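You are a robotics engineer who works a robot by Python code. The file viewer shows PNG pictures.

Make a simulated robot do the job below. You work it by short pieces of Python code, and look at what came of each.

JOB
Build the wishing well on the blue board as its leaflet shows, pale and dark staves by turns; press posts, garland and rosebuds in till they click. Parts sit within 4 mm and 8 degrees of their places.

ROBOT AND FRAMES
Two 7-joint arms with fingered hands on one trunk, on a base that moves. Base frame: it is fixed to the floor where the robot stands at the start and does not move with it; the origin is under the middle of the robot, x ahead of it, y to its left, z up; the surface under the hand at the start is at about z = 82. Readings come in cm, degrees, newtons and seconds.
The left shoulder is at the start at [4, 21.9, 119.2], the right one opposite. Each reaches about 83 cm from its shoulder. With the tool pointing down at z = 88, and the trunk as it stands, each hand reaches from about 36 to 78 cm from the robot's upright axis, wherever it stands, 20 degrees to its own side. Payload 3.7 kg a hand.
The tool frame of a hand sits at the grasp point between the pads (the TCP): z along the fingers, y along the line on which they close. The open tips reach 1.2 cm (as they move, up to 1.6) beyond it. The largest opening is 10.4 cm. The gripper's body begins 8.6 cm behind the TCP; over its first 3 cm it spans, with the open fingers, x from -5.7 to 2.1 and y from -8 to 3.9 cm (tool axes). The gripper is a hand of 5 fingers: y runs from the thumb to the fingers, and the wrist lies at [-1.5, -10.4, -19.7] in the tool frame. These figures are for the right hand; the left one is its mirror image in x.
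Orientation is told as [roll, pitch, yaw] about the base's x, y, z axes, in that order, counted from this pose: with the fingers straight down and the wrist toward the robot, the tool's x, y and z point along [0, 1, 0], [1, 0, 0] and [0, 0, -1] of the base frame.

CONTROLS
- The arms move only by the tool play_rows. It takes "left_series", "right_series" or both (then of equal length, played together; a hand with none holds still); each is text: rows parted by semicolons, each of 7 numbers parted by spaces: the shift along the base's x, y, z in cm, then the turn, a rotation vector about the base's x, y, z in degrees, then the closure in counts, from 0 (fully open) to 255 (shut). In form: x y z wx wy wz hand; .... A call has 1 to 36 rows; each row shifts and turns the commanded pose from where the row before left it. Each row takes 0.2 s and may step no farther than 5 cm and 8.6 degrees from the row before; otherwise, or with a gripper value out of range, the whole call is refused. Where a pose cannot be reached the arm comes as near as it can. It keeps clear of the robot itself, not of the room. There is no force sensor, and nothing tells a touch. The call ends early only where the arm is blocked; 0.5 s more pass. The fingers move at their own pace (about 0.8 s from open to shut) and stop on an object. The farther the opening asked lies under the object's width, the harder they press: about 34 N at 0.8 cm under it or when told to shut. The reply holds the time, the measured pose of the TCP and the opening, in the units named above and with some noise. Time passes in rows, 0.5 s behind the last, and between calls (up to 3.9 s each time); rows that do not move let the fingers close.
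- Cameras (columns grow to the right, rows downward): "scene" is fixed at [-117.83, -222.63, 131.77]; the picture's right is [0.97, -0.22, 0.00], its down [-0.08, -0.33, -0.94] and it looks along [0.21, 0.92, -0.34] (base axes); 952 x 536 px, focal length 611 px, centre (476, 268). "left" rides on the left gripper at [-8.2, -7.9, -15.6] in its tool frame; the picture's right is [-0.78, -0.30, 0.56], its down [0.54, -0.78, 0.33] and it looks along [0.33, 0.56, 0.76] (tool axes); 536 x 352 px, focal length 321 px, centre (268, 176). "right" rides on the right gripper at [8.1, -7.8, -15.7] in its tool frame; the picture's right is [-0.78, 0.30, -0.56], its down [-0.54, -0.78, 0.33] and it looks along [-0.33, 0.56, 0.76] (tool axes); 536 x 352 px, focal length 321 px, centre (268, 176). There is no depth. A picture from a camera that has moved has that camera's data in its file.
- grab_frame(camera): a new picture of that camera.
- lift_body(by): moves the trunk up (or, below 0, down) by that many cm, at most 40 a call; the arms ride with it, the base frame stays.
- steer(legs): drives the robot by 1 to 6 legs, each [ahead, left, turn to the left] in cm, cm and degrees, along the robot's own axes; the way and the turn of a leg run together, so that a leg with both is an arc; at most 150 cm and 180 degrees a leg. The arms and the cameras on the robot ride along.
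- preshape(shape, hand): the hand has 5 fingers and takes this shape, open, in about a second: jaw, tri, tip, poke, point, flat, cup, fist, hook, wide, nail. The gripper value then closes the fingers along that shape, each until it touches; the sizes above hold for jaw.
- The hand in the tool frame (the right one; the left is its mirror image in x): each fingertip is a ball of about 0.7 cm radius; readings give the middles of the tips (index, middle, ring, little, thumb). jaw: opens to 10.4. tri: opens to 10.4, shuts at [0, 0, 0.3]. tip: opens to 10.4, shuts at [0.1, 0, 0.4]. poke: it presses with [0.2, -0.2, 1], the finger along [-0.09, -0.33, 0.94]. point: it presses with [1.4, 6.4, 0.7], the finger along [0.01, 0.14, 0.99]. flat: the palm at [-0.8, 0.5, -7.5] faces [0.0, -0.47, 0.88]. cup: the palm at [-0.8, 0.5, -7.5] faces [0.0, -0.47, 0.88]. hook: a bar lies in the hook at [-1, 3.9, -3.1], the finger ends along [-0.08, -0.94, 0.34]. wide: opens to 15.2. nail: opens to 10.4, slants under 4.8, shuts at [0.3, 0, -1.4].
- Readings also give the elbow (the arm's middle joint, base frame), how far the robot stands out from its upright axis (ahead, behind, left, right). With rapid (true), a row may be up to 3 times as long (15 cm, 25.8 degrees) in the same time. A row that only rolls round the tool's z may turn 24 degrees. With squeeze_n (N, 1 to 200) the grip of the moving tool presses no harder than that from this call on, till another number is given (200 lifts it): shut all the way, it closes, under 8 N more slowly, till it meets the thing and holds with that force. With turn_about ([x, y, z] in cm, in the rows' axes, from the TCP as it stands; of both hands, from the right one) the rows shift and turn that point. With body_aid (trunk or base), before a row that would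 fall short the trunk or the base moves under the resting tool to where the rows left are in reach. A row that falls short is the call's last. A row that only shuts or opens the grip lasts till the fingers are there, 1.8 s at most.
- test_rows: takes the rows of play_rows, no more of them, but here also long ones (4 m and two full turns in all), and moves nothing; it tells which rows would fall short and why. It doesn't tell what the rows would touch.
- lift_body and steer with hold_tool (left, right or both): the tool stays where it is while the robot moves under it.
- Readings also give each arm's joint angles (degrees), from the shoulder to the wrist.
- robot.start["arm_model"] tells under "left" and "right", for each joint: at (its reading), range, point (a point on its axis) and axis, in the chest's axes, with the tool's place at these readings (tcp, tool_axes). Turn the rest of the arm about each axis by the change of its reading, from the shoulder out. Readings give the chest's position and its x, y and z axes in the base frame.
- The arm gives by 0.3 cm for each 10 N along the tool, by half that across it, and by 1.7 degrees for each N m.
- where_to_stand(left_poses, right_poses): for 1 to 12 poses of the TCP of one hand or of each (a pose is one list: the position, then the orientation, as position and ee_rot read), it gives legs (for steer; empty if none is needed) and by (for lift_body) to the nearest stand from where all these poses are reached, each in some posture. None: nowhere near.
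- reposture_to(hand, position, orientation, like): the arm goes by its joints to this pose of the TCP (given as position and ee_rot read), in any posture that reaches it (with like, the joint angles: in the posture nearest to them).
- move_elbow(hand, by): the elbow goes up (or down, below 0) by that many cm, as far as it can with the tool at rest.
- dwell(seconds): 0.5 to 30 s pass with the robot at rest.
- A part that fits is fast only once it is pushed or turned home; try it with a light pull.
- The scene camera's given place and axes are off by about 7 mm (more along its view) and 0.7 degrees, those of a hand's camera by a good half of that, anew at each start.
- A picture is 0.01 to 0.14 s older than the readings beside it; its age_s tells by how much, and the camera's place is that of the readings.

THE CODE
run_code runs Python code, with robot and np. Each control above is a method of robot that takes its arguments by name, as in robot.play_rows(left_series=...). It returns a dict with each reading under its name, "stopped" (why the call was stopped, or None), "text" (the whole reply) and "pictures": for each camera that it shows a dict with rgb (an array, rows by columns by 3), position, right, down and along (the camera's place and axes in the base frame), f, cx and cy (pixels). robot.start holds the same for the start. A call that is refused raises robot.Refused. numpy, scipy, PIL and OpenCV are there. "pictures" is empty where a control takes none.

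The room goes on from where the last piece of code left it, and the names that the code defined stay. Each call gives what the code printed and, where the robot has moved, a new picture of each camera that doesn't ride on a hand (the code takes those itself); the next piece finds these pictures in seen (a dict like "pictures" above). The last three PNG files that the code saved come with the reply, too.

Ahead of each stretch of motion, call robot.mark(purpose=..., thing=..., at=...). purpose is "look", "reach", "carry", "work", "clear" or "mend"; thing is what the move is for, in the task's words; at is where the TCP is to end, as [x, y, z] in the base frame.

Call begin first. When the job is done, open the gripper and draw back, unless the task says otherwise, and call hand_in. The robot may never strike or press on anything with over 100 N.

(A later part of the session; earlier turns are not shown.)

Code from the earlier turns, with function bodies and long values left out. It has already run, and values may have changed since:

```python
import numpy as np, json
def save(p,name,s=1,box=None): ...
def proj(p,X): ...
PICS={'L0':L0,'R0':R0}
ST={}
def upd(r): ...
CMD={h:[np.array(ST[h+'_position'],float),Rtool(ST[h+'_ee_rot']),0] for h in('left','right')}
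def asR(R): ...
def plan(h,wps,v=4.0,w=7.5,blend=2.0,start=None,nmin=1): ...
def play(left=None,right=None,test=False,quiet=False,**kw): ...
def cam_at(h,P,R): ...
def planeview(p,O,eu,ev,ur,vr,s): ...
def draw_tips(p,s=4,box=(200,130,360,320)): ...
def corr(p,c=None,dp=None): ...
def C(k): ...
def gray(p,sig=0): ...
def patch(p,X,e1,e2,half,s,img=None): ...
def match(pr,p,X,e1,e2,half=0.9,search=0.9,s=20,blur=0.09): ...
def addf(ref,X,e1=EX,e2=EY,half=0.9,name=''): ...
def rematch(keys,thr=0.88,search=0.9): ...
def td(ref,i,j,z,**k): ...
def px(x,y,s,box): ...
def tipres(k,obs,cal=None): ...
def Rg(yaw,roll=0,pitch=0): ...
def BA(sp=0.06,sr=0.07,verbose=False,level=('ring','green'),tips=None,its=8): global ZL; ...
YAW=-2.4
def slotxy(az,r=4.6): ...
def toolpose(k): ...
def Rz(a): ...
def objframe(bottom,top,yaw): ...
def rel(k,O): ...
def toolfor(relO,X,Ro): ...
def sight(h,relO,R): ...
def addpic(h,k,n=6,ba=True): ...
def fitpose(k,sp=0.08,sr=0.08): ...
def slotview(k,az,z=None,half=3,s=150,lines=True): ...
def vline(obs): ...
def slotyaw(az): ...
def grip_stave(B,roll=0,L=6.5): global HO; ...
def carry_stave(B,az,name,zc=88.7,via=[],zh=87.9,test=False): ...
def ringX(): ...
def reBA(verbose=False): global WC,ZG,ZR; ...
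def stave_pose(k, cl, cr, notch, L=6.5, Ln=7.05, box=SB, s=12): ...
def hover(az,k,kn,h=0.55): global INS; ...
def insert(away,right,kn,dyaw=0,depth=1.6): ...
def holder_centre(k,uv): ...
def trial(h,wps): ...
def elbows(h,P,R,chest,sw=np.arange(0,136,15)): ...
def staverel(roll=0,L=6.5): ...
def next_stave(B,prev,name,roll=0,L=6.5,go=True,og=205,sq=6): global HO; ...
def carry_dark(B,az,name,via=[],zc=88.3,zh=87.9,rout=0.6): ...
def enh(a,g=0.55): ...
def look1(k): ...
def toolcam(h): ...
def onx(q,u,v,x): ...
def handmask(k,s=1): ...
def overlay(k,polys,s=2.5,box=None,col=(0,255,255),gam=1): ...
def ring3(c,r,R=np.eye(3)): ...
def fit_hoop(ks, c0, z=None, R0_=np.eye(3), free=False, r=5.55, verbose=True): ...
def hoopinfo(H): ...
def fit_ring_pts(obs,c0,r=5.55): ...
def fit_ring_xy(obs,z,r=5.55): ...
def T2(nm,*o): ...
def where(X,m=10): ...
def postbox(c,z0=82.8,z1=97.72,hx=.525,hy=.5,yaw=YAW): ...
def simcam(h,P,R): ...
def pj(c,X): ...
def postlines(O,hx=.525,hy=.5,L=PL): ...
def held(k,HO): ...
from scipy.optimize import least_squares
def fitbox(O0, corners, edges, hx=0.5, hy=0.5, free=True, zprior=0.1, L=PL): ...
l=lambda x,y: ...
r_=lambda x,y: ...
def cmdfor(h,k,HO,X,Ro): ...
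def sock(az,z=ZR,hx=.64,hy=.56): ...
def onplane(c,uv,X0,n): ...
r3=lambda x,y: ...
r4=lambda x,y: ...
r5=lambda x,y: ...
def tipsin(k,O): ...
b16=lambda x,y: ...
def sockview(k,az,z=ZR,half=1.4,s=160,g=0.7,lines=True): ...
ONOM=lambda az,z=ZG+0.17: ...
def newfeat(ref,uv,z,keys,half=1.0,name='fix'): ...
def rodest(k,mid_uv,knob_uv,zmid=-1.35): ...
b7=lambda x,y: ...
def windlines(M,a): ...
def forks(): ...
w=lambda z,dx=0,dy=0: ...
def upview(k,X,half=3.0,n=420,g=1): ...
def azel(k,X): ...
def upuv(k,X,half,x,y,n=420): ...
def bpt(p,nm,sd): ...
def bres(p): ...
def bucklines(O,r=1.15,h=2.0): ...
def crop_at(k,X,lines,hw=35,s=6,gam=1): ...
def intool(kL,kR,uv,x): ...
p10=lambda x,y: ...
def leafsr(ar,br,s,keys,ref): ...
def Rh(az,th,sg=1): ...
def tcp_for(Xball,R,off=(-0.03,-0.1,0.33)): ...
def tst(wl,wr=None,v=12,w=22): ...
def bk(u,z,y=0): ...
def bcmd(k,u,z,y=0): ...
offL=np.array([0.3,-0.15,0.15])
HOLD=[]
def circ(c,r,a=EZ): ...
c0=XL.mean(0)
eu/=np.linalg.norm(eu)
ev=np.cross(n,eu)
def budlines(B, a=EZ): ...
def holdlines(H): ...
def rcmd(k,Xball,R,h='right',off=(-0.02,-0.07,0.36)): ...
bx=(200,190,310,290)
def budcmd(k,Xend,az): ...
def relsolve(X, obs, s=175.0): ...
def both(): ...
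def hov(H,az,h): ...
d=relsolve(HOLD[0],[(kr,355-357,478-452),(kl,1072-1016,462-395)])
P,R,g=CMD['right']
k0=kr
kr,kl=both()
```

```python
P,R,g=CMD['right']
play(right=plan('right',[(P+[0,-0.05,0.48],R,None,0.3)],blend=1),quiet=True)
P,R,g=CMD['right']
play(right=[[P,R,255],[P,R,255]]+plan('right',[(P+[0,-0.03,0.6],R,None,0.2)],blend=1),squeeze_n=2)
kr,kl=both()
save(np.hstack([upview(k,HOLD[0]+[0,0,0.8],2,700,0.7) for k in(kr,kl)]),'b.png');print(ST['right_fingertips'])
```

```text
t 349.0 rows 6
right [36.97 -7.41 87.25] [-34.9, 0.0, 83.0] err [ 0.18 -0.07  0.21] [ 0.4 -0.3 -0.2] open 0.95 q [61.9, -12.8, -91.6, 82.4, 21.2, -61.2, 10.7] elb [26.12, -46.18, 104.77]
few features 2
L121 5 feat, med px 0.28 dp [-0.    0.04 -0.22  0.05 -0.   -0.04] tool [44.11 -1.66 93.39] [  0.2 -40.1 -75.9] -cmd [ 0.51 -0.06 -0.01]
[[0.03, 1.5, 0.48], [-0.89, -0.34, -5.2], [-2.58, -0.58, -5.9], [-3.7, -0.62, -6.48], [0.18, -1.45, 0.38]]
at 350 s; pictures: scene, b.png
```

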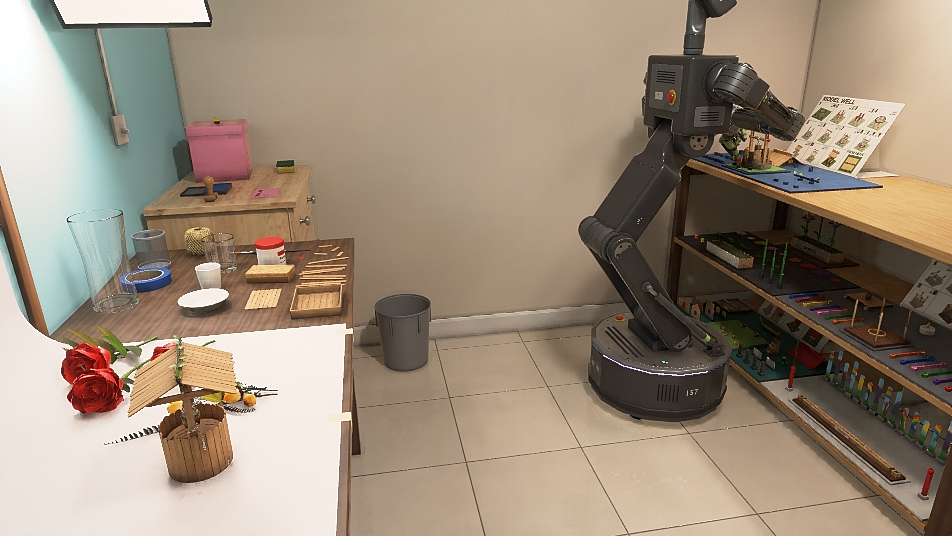

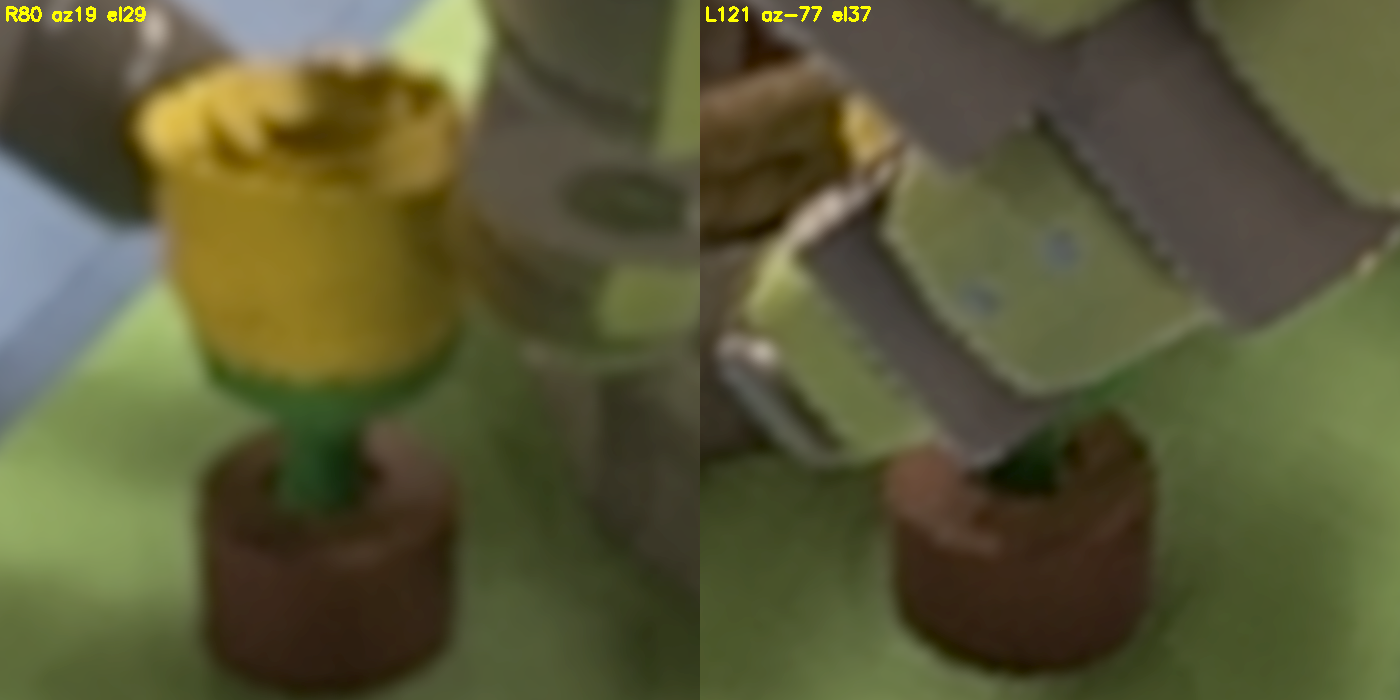

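```python
XRf=np.array([60.3,-5.7,85.5])
print(where(XRf,30))
ks=['L91','L73','L47','R55','R8','R57']
ims=[upview(k,XRf,9,560,0.8) for k in ks]
save(np.vstack([np.hstack(ims[:3]),np.hstack(ims[3:])]),'a.png')
```

```text
R0(94,85 d40) L1(408,107 d35) L3(261,127 d39) L3b(261,127 d39) L4(325,72 d30) L5(309,54 d27) L6(231,183 d35) L7(232,165 d34) L8(220,159 d32) L9(336,33 d33) L10(335,34 d33) L14(433,101 d26) L15(425,89 d25) L16(422,75 d24) L17(430,99 d26) L18(428,100 d26) L19(393,39 d31) L22(240,116 d41) L23(280,73 d37) L24(273,57 d35) L25(175,270 d36) L26(166,270 d35) L27(152,266 d34) L28(396,62 d28) L29(191,265 d34) L30(177,255 d33) L31(161,252 d31) L32(312,128 d32) L33(305,105 d30) L34(298,96 d29) L35(289,65 d38) L36(288,61 d37) L37(283,51 d35) L38(188,185 d40) L39(178,182 d39) L39b(178,182 d39) L39c(180,184 d39) L40(168,177 d37) L41(247,154 d40) L42(247,154 d40) R8(393,32 d41) R11(370,39 d42) R12(374,265 d34) L43(247,154 d40) R13(415,260 d31) L44(247,154 d40) R14(339,160 d46) L45(247,155 d40) R15(339,160 d46) L46(247,155 d40) R16(235,178 d48) R17(235,178 d48) L49(251,200 d48) R18(235,178 d48) L50(223,183 d43) R19(235,178 d48) L51(229,183 d43) R20(235,177 d48) L52(226,186 d43) R21(235,178 d48) L53(226,186 d43) R22(235,178 d48) L54(213,183 d42) R23(235,178 d48) L55(213,186 d42) R24(235,178 d48) L56(208,185 d41) R25(235,178 d48) L57(209,183 d41) R26(235,177 d48) L58(209,184 d41) R27(235,178 d48) L59(206,183 d41) R28(235,178 d48) L60(199,178 d40) R29(235,178 d48) L61(199,179 d40) R30(235,178 d48) L62(202,180 d40) R31(235,177 d48) R32(235,178 d48) L65(293,164 d44) R33(235,177 d48) L66(273,145 d39) R34(235,177 d48) L67(272,144 d39) L68(270,144 d39) L69(270,144 d39) R35(235,177 d48) L70(267,141 d38) R36(235,177 d48) L71(263,138 d37) R37(235,178 d48) L72(266,139 d38) R38(235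,177 d48) R39(235,178 d48) L81(256,159 d41) R40(235,177 d48) L82(252,150 d40) R41(235,177 d48) L83(248,147 d39) R42(235,177 d48) L84(237,143 d37) R43(235,178 d48) L85(243,146 d39) R44(235,177 d48) R45(235,177 d48) R46(235,177 d48) R47(235,177 d48) L90(317,277 d34) R48(235,178 d48) L91(317,277 d34) R49(235,177 d48) L92(437,145 d33) R50(235,177 d48) L93(423,149 d32) R51(235,177 d48) L94(421,144 d31) R52(235,177 d48) L95(422,142 d31) R53(235,177 d48) L96(419,140 d31) R54(235,177 d48) R55(235,178 d48) R56(235,177 d48) L99(221,320 d32) L100(221,320 d32) L101(221,320 d32) R61(329,279 d43) L102(221,320 d32) R62(331,281 d42) L103(221,320 d32) R63(336,282 d42) L104(221,320 d32) R64(340,282 d42) L105(221,320 d32) R65(346,282 d41) L106(221,320 d32) R66(338,282 d42) L107(221,320 d32) R67(334,280 d42) L108(221,320 d32) L109(221,320 d32) R69(324,286 d41) L110(221,320 d32) R70(333,286 d41) L111(221,320 d32) R71(336,289 d41) L112(221,320 d32) R72(334,286 d41) L113(221,320 d32) L114(221,320 d32) R74(300,275 d42) L115(221,319 d32) R75(300,275 d42) L116(221,319 d32) R76(319,296 d39) L117(221,319 d32) R77(319,297 d38) L118(221,319 d32) R78(327,299 d38) L119(221,319 d32) R79(331,299 d38) L120(221,319 d32) R80(327,298 d38) L121(221,319 d32)
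at 350 s; pictures: a.png
```

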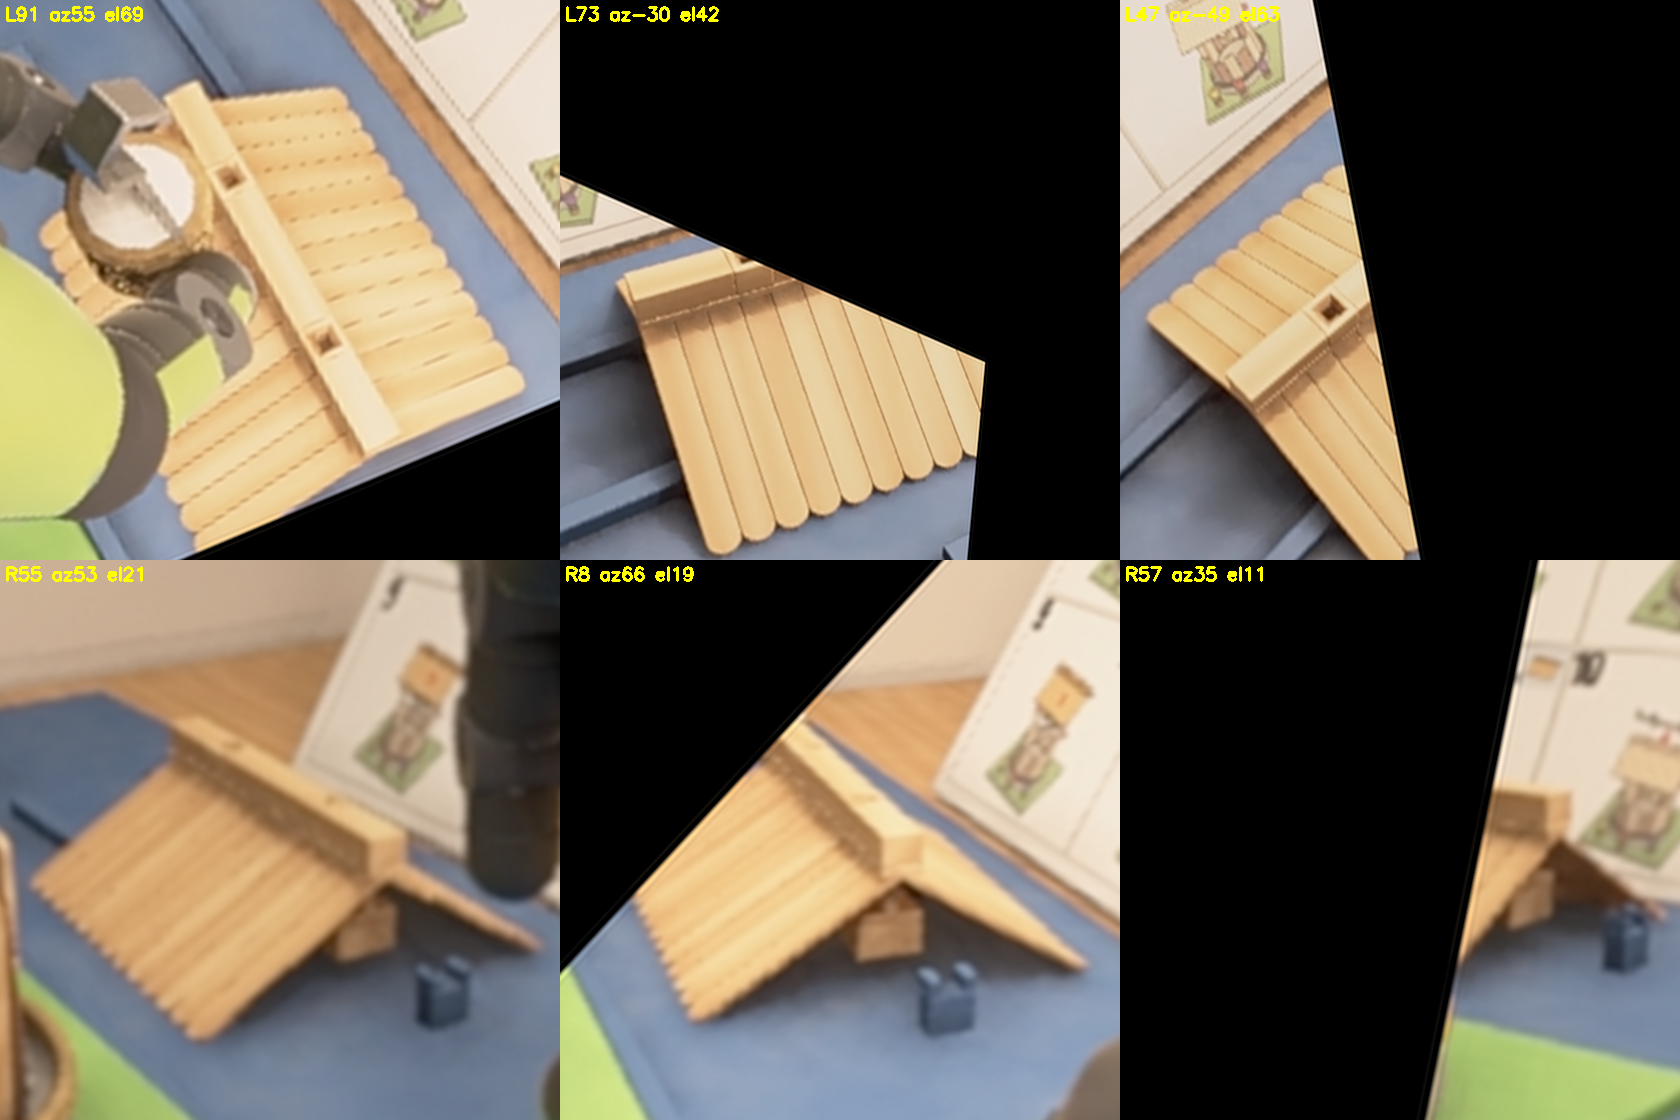

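```python
def U(k,x,y,X=XRf,half=9,n=560): return (k,upuv(k,X,half,x,y,n))
# roof params: x,y,yaw,ztop,L(half ridge),w(half),hs(hole),ex,ez(eave below top),side h
def rpt(p,nm,sx,sy):
    q={'top':(sx*p[5],sy*p[4],0),'hole':(0,sy*p[6],0),'eave':(sx*p[7],sy*(p[4]-0.5),-p[8]),'side':(sx*p[5],sy*p[4],-p[9])}[nm]
    return np.array([p[0],p[1],p[3]])+Rz(p[2])@np.array(q,float)
ob=[('top',-1,1,U('L91',165,93)),('top',1,1,U('L91',197,82)),('top',-1,-1,U('L91',367,452)),('top',1,-1,U('L91',399,436)),('hole',0,1,U('L91',231,177)),('hole',0,-1,U('L91',326,341)),
('eave',1,1,U('L91',347,100)),('eave',1,-1,U('L91',524,377)),
('top',1,1,U('L47',106,378)),('top',-1,1,U('L47',131,400)),('hole',0,1,U('L47',211,308)),('eave',1,1,U('L47',28,312)),
('top',1,1,U('L73',62,277)),('top',-1,1,U('L73',73,293)),('side',-1,1,U('L73',80,327)),('eave',-1,1,U('L73',165,552)),
('top',-1,-1,U('R55',367,283)),('top',1,-1,U('R55',404,270)),('side',-1,-1,U('R55',370,317)),('top',-1,1,U('R55',168,162)),('top',1,1,U('R55',197,157)),
('top',-1,-1,U('R8',320,283)),('top',1,-1,U('R8',361,275))]
def rres(p): return np.concatenate([proj(C(k),rpt(p,nm,sx,sy))-uv for nm,sx,sy,(k,uv) in ob])
r=least_squares(rres,[60.3,-5.7,-5,87.6,6.3,0.6,3,6,4.6,1.1],loss='soft_l1');RF=r.x;print(RF.round(2));print(rres(RF).reshape(-1,2).round(1).tolist())
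def rooflines(O,p=None):
    p=RF if p is None else p
    X,R=O;f=lambda q:X+np.array(q,float)@R.T;L,w,hs,ex,ez,sh=p[4:10]
    out=[f([(w,L,0),(w,-L,0),(-w,-L,0),(-w,L,0),(w,L,0)])]
    for sy in(1,-1):
        out.append(f([(-ex,sy*L,-ez),(-w,sy*L,-sh),(-w,sy*L,0),(w,sy*L,0),(w,sy*L,-sh),(ex,sy*L,-ez)]))
        out.append(f([(.25,sy*hs+.25,0),(.25,sy*hs-.25,0),(-.25,sy*hs-.25,0),(-.25,sy*hs+.25,0),(.25,sy*hs+.25,0)]))
    for sx in(1,-1): out+= [f([(sx*ex,L,-ez),(sx*ex,-L,-ez)]),f([(sx*w,L,-sh),(sx*w,-L,-sh)])]
    return out
ORF=(np.array([RF[0],RF[1],RF[3]]),Rz(RF[2]))
ims=[crop_at(k,XRf,rooflines(ORF),hw,560/(2*hw),0.8)[:560,:560] for k,hw in(('L91',80),('L81',80),('L31',80),('R55',70),('R13',80),('L14',112))]
save(np.vstack([np.hstack(ims[:3]),np.hstack(ims[3:])]),'a.png')
```

```text
[60.14 -5.7  -6.68 87.82  6.51  0.53  2.97  6.07  4.84  1.15]
[[-0.3, 0.7], [-0.6, -0.3], [-0.3, 0.6], [0.0, 0.2], [-0.2, 0.2], [-0.8, -0.8], [-0.2, -1.0], [-1.2, -0.5], [-0.2, -1.2], [-1.0, -0.0], [-0.4, 0.7], [2.7, -1.4], [-0.0, -1.9], [-0.0, 1.9], [-0.6, -0.1], [1.2, 0.1], [1.2, 0.7], [-0.5, 1.0], [0.0, 0.8], [0.5, 0.5], [0.2, 0.3], [1.7, 0.0], [0.1, -0.2]]
at 350 s; pictures: a.png
```

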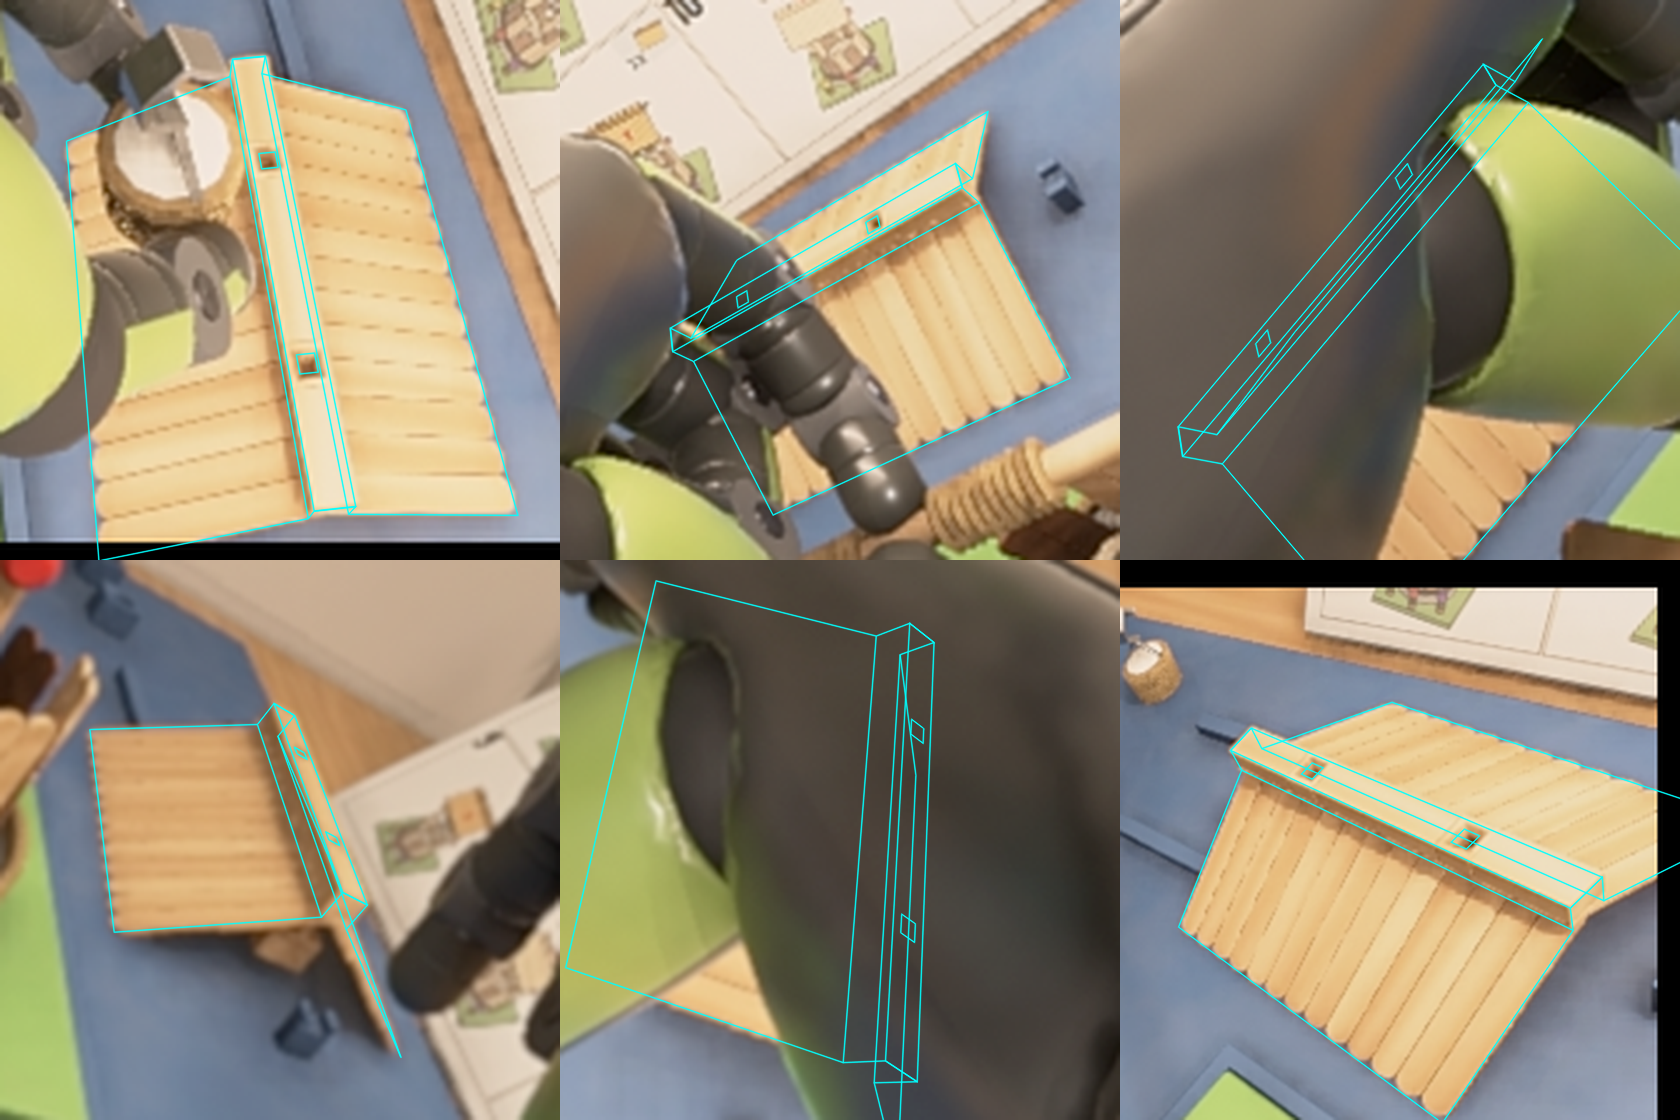

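```python
for k,pts in(('R8',[(297,401),(362,393),(300,352),(361,345)]),('R55',[(338,403),(396,388),(394,343)])):
    for yl in(-5.2,-5.6,-6.0):
        out=[]
        for x,y in pts:
            X=onplane(C(k),U(k,x,y)[1],ORF[0]+ORF[1]@[0,yl,0],ORF[1][:,1]);out.append((ORF[1].T@(X-ORF[0]))[[0,2]].round(2).tolist())
        print(k,yl,out)
XS=ORF[0]+ORF[1]@[0,-5,-3]
print(where(XS,10))
ims=[upview(k,XS,4,400,0.6) for k in('R8','R11','R55','R57','R68','R60','R73','R12')]
save(np.vstack([np.hstack(ims[:4]),np.hstack(ims[4:])]),'a.png')
save(planeview(C('L91'),c0,eu,ev,(-22,2),(-13,-1),60),'b.png')
```

```text
R8 -5.2 [[-0.89, -4.21], [1.12, -4.21], [-0.81, -2.68], [1.06, -2.67]]
R8 -5.6 [[-1.02, -4.02], [0.97, -4.02], [-0.94, -2.51], [0.91, -2.5]]
R8 -6.0 [[-1.15, -3.84], [0.83, -3.84], [-1.06, -2.34], [0.77, -2.33]]
R55 -5.2 [[-0.81, -4.24], [1.24, -4.23], [1.11, -2.72]]
R55 -5.6 [[-1.06, -4.01], [0.96, -4.0], [0.84, -2.51]]
R55 -6.0 [[-1.31, -3.78], [0.69, -3.77], [0.57, -2.3]]
R0(126,115 d42) L1(456,86 d34) L3(297,104 d38) L3b(296,104 d38) L4(378,44 d28) L5(365,22 d26) L6(271,164 d33) L7(274,151 d32) L8(264,143 d30) L9(385,11 d32) L10(384,12 d32) L11(197,306 d32) L12(184,297 d32) L13(168,299 d30) L14(489,134 d23) L15(483,123 d22) L16(483,108 d21) L17(486,132 d23) L18(484,133 d23) L19(436,59 d28) L20(429,46 d27) L21(431,31 d26) L22(276,102 d39) L23(321,66 d35) L24(316,49 d33) L25(197,229 d38) L26(191,231 d37) L27(180,225 d35) L28(457,35 d26) L29(226,232 d34) L30(213,221 d33) L31(199,217 d31) L32(361,131 d29) L33(357,108 d27) L34(352,98 d26) L35(328,63 d35) L36(328,58 d34) L37(324,47 d32) L38(217,158 d40) L39(209,154 d38) L39b(209,154 d38) L39c(210,156 d39) L40(200,148 d37) L41(267,121 d41) R7(316,35 d38) L42(267,122 d41) R8(382,54 d39) R9(397,44 d37) R10(387,37 d37) R11(359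,61 d39) R12(361,310 d32) L43(267,122 d41) R13(403,310 d29) L44(267,121 d41) R14(332,191 d44) L45(267,122 d41) R15(332,191 d44) L46(267,122 d41) R16(238,201 d44) R17(238,201 d44) L49(280,186 d46) R18(237,201 d44) L50(256,169 d41) R19(237,201 d44) L51(262,169 d41) R20(237,201 d44) L52(258,173 d41) R21(237,201 d44) L53(258,173 d41) R22(237,201 d44) L54(246,168 d41) R23(237,201 d44) L55(246,171 d40) R24(237,201 d44) L56(242,169 d40) R25(237,201 d44) L57(243,168 d40) R26(237,201 d44) L58(243,168 d40) R27(237,201 d44) L59(240,167 d39) R28(237,201 d44) L60(234,162 d39) R29(237,201 d44) L61(233,162 d39) R30(237,201 d44) L62(236,164 d39) R31(237,201 d44) R32(238,201 d44) L65(327,148 d42) R33(237,201 d44) L66(311,128 d37) R34(237,201 d44) L67(310,126 d37) L68(308,126 d37) L69(308,126 d37) R35(237,201 d44) L70(305,123 d37) R36(237,201 d44) L71(302,119 d36) R37(238,201 d44) L72(304,121 d36) R38(238,201 d44) R39(238,201 d44) L81(291,145 d40) R40(237,201 d44) L82(289,135 d38) R41(237,201 d44) L83(285,132 d37) R42(237,201 d44) L84(275,126 d36) R43(238,201 d44) L85(280,131 d37) R44(237,201 d44) R45(237,201 d44) R46(237,200 d44) R47(238,201 d44) L90(324,330 d31) R48(237,201 d44) L91(324,330 d31) R49(237,201 d44) L92(461,189 d30) R50(237,201 d44) L93(447,193 d30) R51(237,201 d44) L94(446,189 d29) R52(237,201 d44) L95(447,187 d29) R53(237,201 d44) L96(443,185 d29) R54(237,201 d44) L97(240,307 d35) R55(237,201 d44) L98(239,318 d34) R56(237,201 d44) L99(248,285 d36) R57(330,11 d43) L100(248,285 d36) R60(322,12 d44) L101(248,285 d36) R61(314,310 d39) L102(248,285 d36) R62(315,312 d39) L103(248,285 d36) R63(321,313 d38) L104(248,285 d36) R64(326,314 d38) L105(248,285 d36) R65(332,314 d38) L106(248,285 d36) R66(324,314 d38) L107(248,285 d36) R67(319,312 d38) L108(248,285 d36) R68(348,46 d42) L109(248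,285 d36) R68b(349,46 d42) R69(309,322 d38) L110(248,285 d36) R70(319,323 d38) L111(248,285 d36) R71(322,327 d38) L112(248,285 d36) R72(320,323 d38) L113(248,285 d36) L114(248,285 d36) R74(286,312 d40) L115(248,285 d36) R75(285,312 d40) L116(248,284 d36) R76(304,338 d36) L117(248,284 d36) R77(304,340 d36) L118(248,284 d36) L119(248,284 d36) L120(248,285 d36) R80(312,340 d36) L121(248,284 d36)
at 350 s; pictures: a.png, b.png
```

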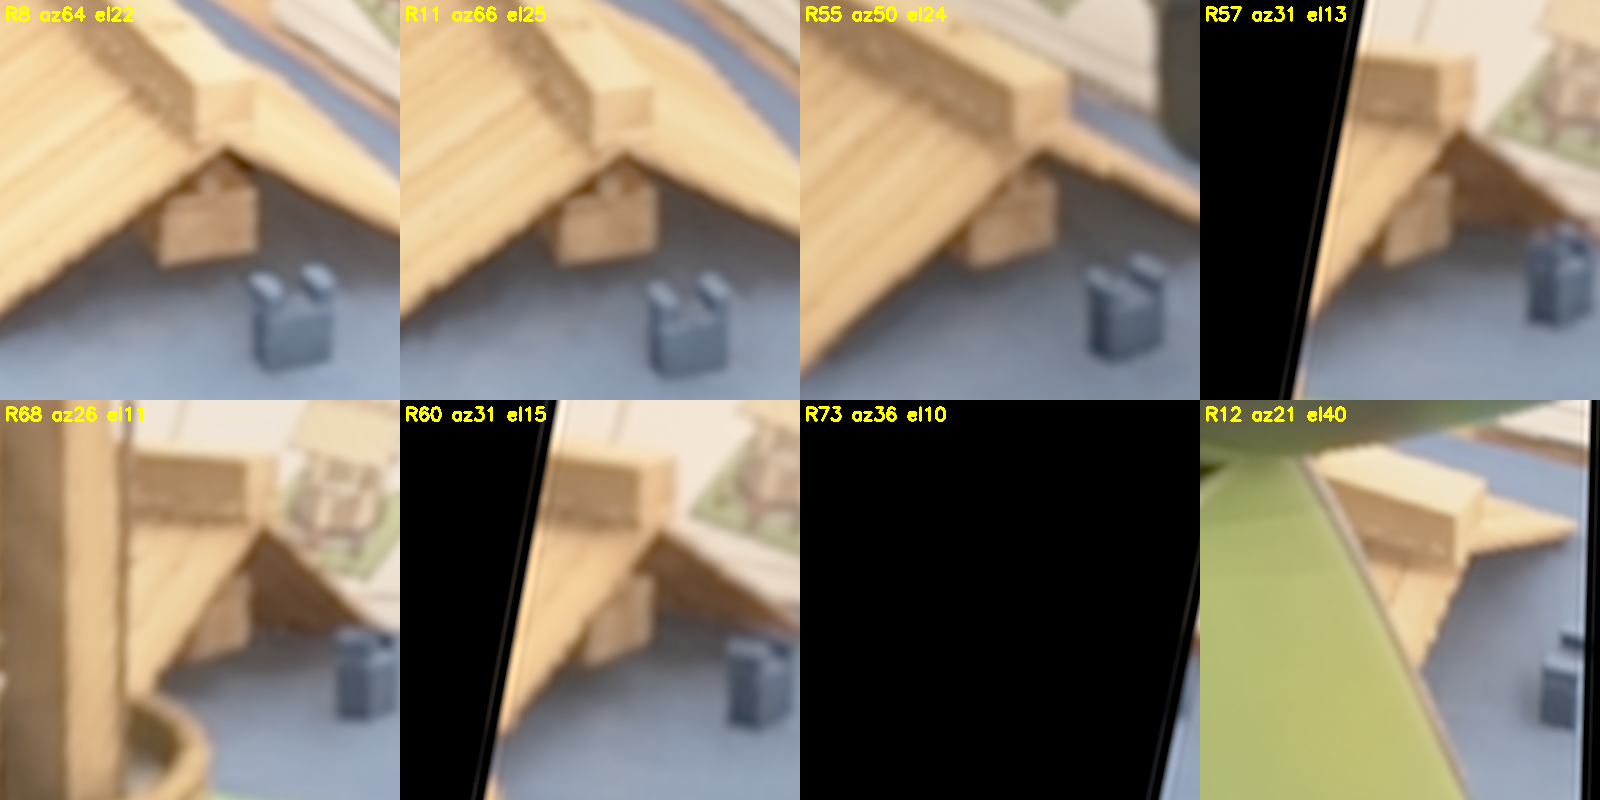

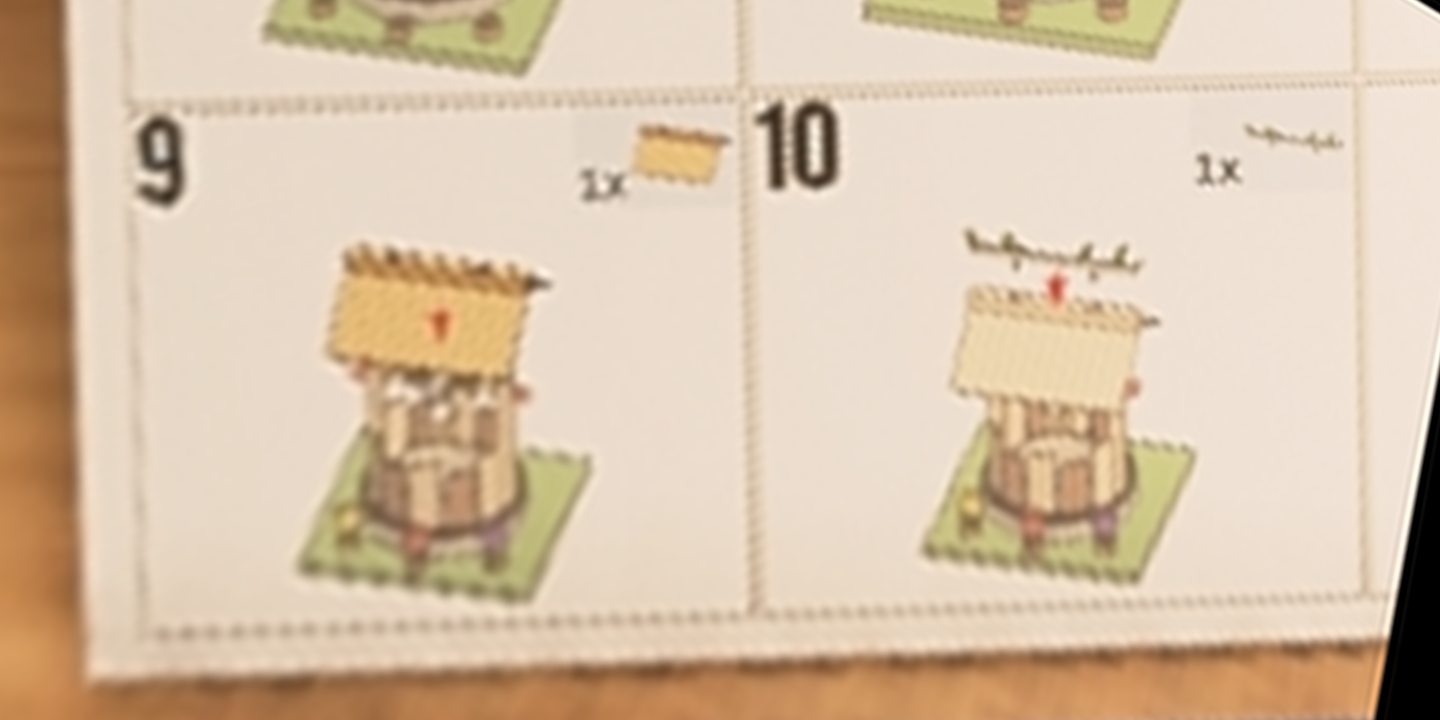

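```python
PT=[np.array([42.61,-8.18,98.2]),np.array([42.23,-17.37,98.2])]
rows=[]
for X in PT:
    rows.append(np.hstack([upview(k,X,1.6,320,0.8) for k in('L114','L98','L96','L92','R56')]))
save(np.vstack(rows),'a.png')
RO=Rg(70,0,-55);PO=np.array([47.0,-29.5,92.6])
c=simcam('right',PO,RO);print(c['position'],pj(c,np.array(PT+[(42.4,-12.8,102),(42.4,-12.8,90),(36.4,-19,97),(48.4,-19.5,97)])).round())
P0,R0,g=CMD['right']
wr=[(P0+[-0.02,0,0.15],R0,192,0.15),(P0+[-0.7,0.1,2.8],R0,190,1.5),(np.array([34.3,-12,92]),Rh(-7,35),190,3),(np.array([35,-24,93]),Rg(78,-20,-15),190,3.5),(PO,RO,190,3.5)]
RLr=Rg(RF[2]);PLr=np.array([RF[0],RF[1],93.5])-offL
wl=[(CMD['left'][0]+[1.5,1.0,0.8],None,None,1.5),(np.array([53,-1.5,96]),Rg(-40,0,-20),None,3),(PLr,RLr,None,3)]
pl=plan('left',wl);pr=plan('right',wr);print(len(pl),len(pr))
r=play(left=pl,right=pr,test=True)
trial('left',[(PLr,RLr,None),(PLr-[0,0,6],RLr,None),(np.array([55,-8,105]),RLr,None),(np.array([42.1,-12.7,104]),Rg(YAW),None),(np.array([42.1,-12.7,101]),Rg(YAW),None)])
print(elbows('left',np.array([42.1,-12.7,101]),Rg(YAW),ST['chest position']))
```

```text
[ 33.41272848 -43.00171584  95.21576411] [[160.  74.]
 [187.  82.]
 [196.  43.]
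 [120. 152.]
 [113.  43.]
 [245. 142.]]
13 15
every row is in reach
left fingertips at the last pose, as now bent (base frame): [[60.5, -6.4, 93.0], [60.1, -4.8, 99.3], [60.1, -3.2, 100.0], [60.1, -1.9, 100.4], [59.7, -5.8, 93.1]]
right fingertips at the last pose, as now bent (base frame): [[47.5, -28.3, 93.8], [46.4, -33.9, 95.6], [47.6, -35.2, 95.8], [48.6, -36.1, 96.0], [46.8, -29.9, 91.4]]
every row is in reach

d 32 0:(y-10.8 z94 j117) 15:(y-4.1 z95 j115) 30:(y2.1 z97 j110) 45:(y7.5 z101 j103) 60:(y11.6 z107 j94) 75:(y14.2 z113 j84) 90:(y15.1 z120 j73) 105:(y14.2 z126 j61) 120:(y11.6 z133 j49) 135:(y7.5 z138 j37)
at 350 s; pictures: scene, a.png
```

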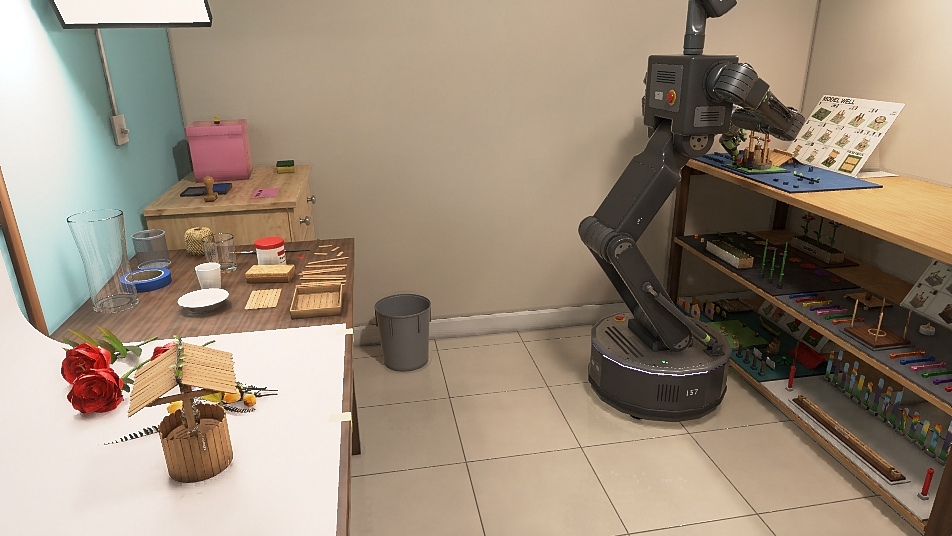

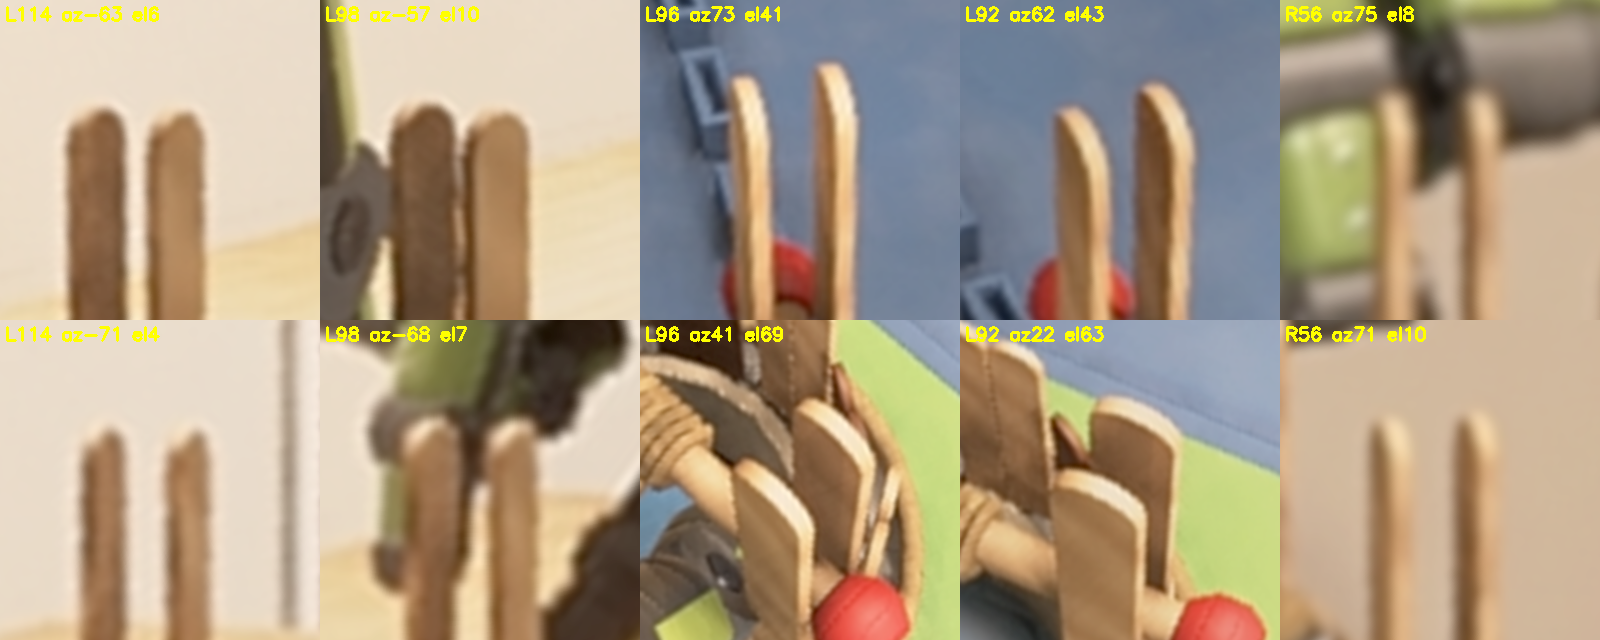

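```python
robot.mark(purpose='reach',thing='roof',at=[60.14,-5.7,87.6])
r=play(left=pl,right=pr,squeeze_n=10)
r=upd(robot.preshape(shape='tri',hand='left'));CMD['left'][2]=0
print(ST['left_fingertips'],ST['left_opening'])
kr,kl=both()
save(overlay(kl,rooflines(ORF),2.5),'a.png');save(PICS[kr],'b.png',2.5)
```

```text
t 353.6 rows 15
left [60.31 -5.72 93.47] [-0.2, 0.1, -7.7] err [ 0.47 -0.17  0.12] [-0.2  0.1 -1. ] open 0.0 q [72.0, 43.2, -70.0, 73.6, 61.4, -58.7, 23.8] elb [22.89, 9.28, 112.2]
right [ 47.25 -29.82  92.85] [0.3, -55.0, 69.5] err [ 0.25 -0.32  0.25] [ 0.1  0.2 -0.3] open 2.94 q [72.7, 34.1, -108.7, 85.6, 53.0, 33.1, 20.2] elb [25.31, -71.29, 110.57]
[[-0.97, 5.71, 0.3], [0.94, 5.06, 0.45], [2.42, -0.77, -5.89], [3.6, -0.7, -6.32], [0.06, -5.48, 0.33]] 9.56
R81 15 feat, med px 0.12 dp [ 0.05 -0.04 -0.04 -0.02 -0.04  0.02] tool [ 47.31 -29.63  92.9 ] [  0.4 -55.   69.2] -cmd [ 0.31 -0.13  0.3 ]
L122 54 feat, med px 0.07 dp [-0.02  0.01  0.06  0.03  0.02 -0.03] tool [60.24 -5.69 93.55] [-0.2  0.1 -7.7] -cmd [ 0.41 -0.15  0.2 ]
at 355 s; pictures: scene, a.png, b.png
```

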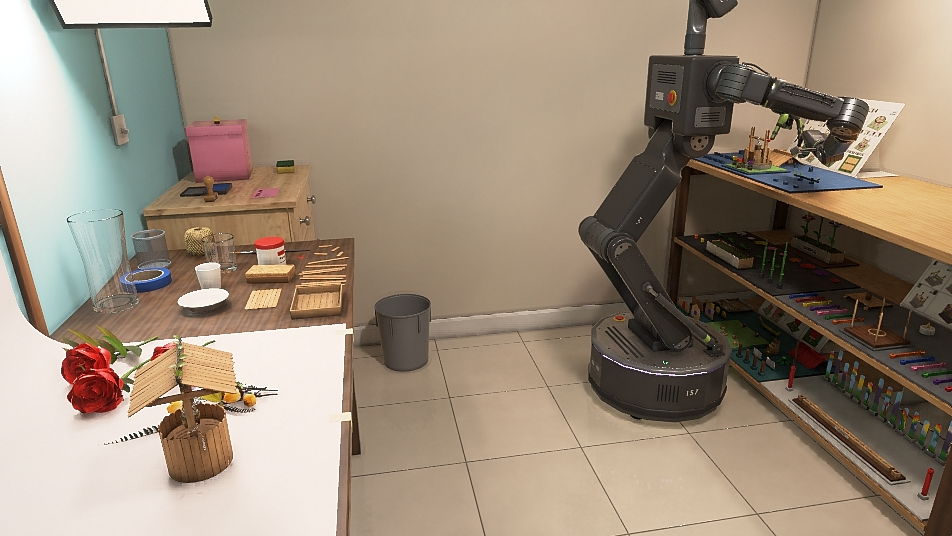

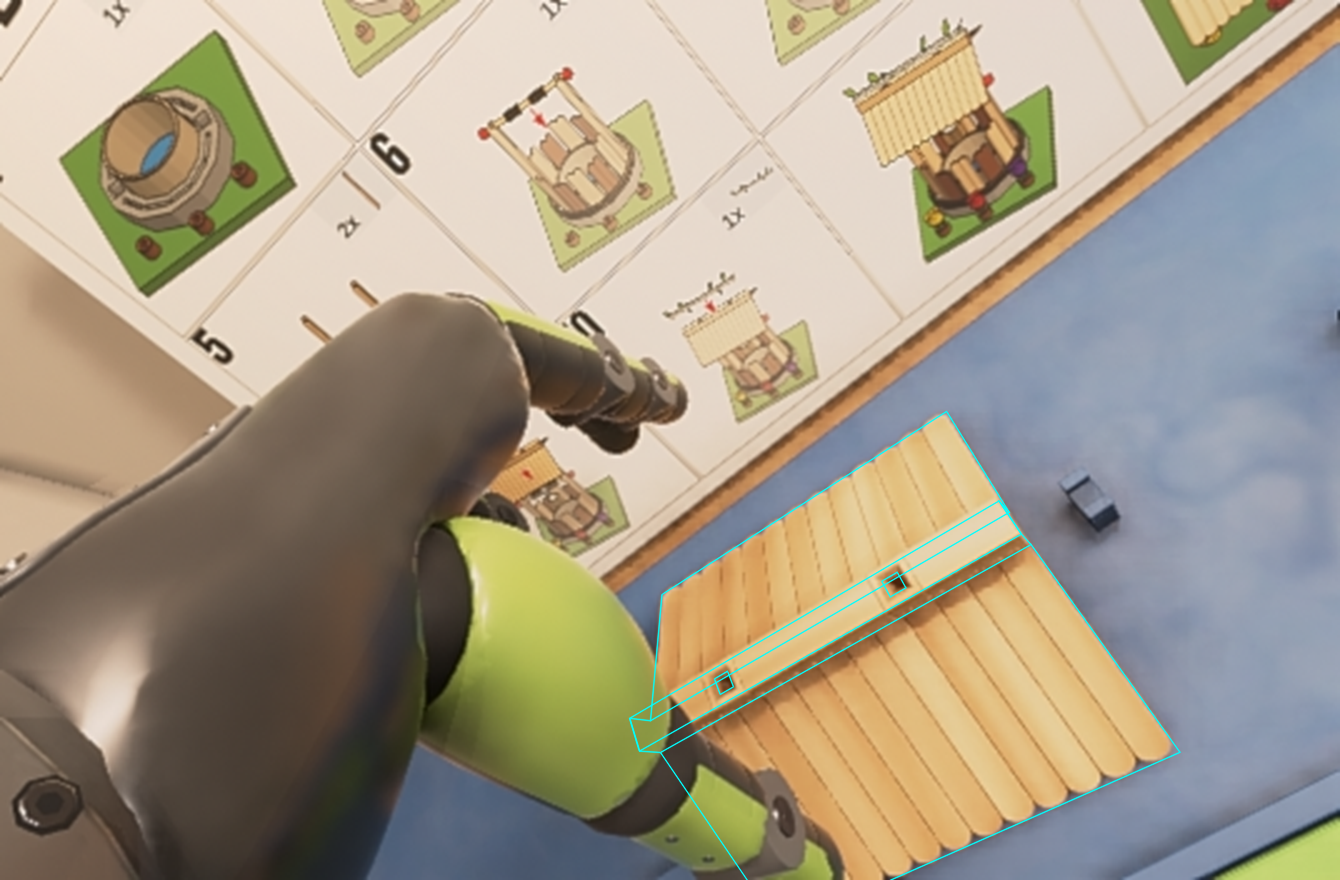

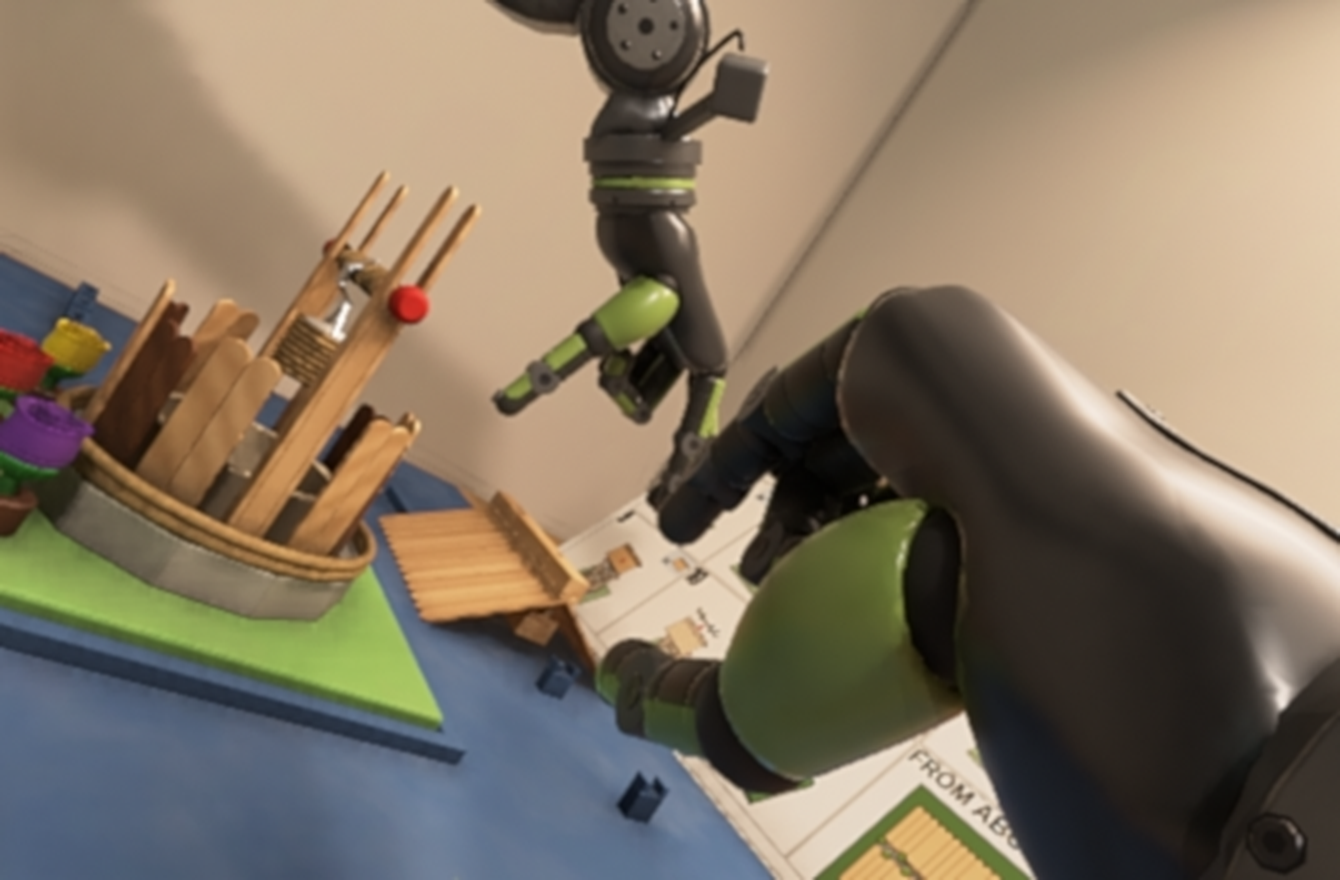

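```python
Pa,Ra=toolpose(kl);offL=Pa-CMD['left'][0];dRL=CMD['left'][1]@Ra.T
Rt=Rg(RF[2]);Pt=np.array([RF[0],RF[1],RF[3]-0.45])-Rt@np.array([0.0,-0.03,0.36])
Pc,Rc=Pt-offL,dRL@Rt
play(left=plan('left',[(Pc+[0,0,2.5],Rc,195,1.1),(Pc,Rc,195,0.7)]),squeeze_n=10)
kr,kl=both();print(ST['left_fingertips'],ST['left_opening'])
Pa,Ra=toolpose(kl);tp=np.array(ST['left_fingertips'])[[0,1,4]];print(((Pa+tp@Ra.T-ORF[0])@ORF[1]).round(2))
save(overlay(kl,rooflines(ORF),4,(200,120,500,352)),'a.png');save(crop_at(kr,ORF[0],rooflines(ORF),50,8),'b.png')
```

```text
t 357.0 rows 8
left [60.16 -5.88 87.54] [-0.4, -0.2, -6.4] err [ 0.4  -0.33  0.  ] [-0.6  0.  -0.8] open 2.47 q [66.0, 41.7, -70.6, 71.1, 57.0, -52.3, 26.3] elb [22.79, 8.53, 109.48]
R82 14 feat, med px 0.14 dp [ 0.03 -0.05 -0.04 -0.03 -0.03  0.02] tool [ 47.3  -29.64  92.91] [  0.4 -55.   69.2] -cmd [ 0.3  -0.14  0.31]
L123 30 feat, med px 0.09 dp [ 0.03  0.02 -0.02 -0.01  0.25  0.  ] tool [60.05 -5.79 87.62] [-0.4 -0.  -6.4] -cmd [ 0.29 -0.23  0.08]
[[-0.97, 1.89, 0.41], [0.96, 1.86, 0.25], [2.47, -0.7, -5.53], [3.65, -0.8, -6.22], [0.03, -1.98, 0.33]] 2.51
[[ 1.82 -1.06 -0.6 ]
 [ 1.78  0.87 -0.46]
 [-2.05 -0.08 -0.53]]
at 358 s; pictures: scene, a.png, b.png
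```

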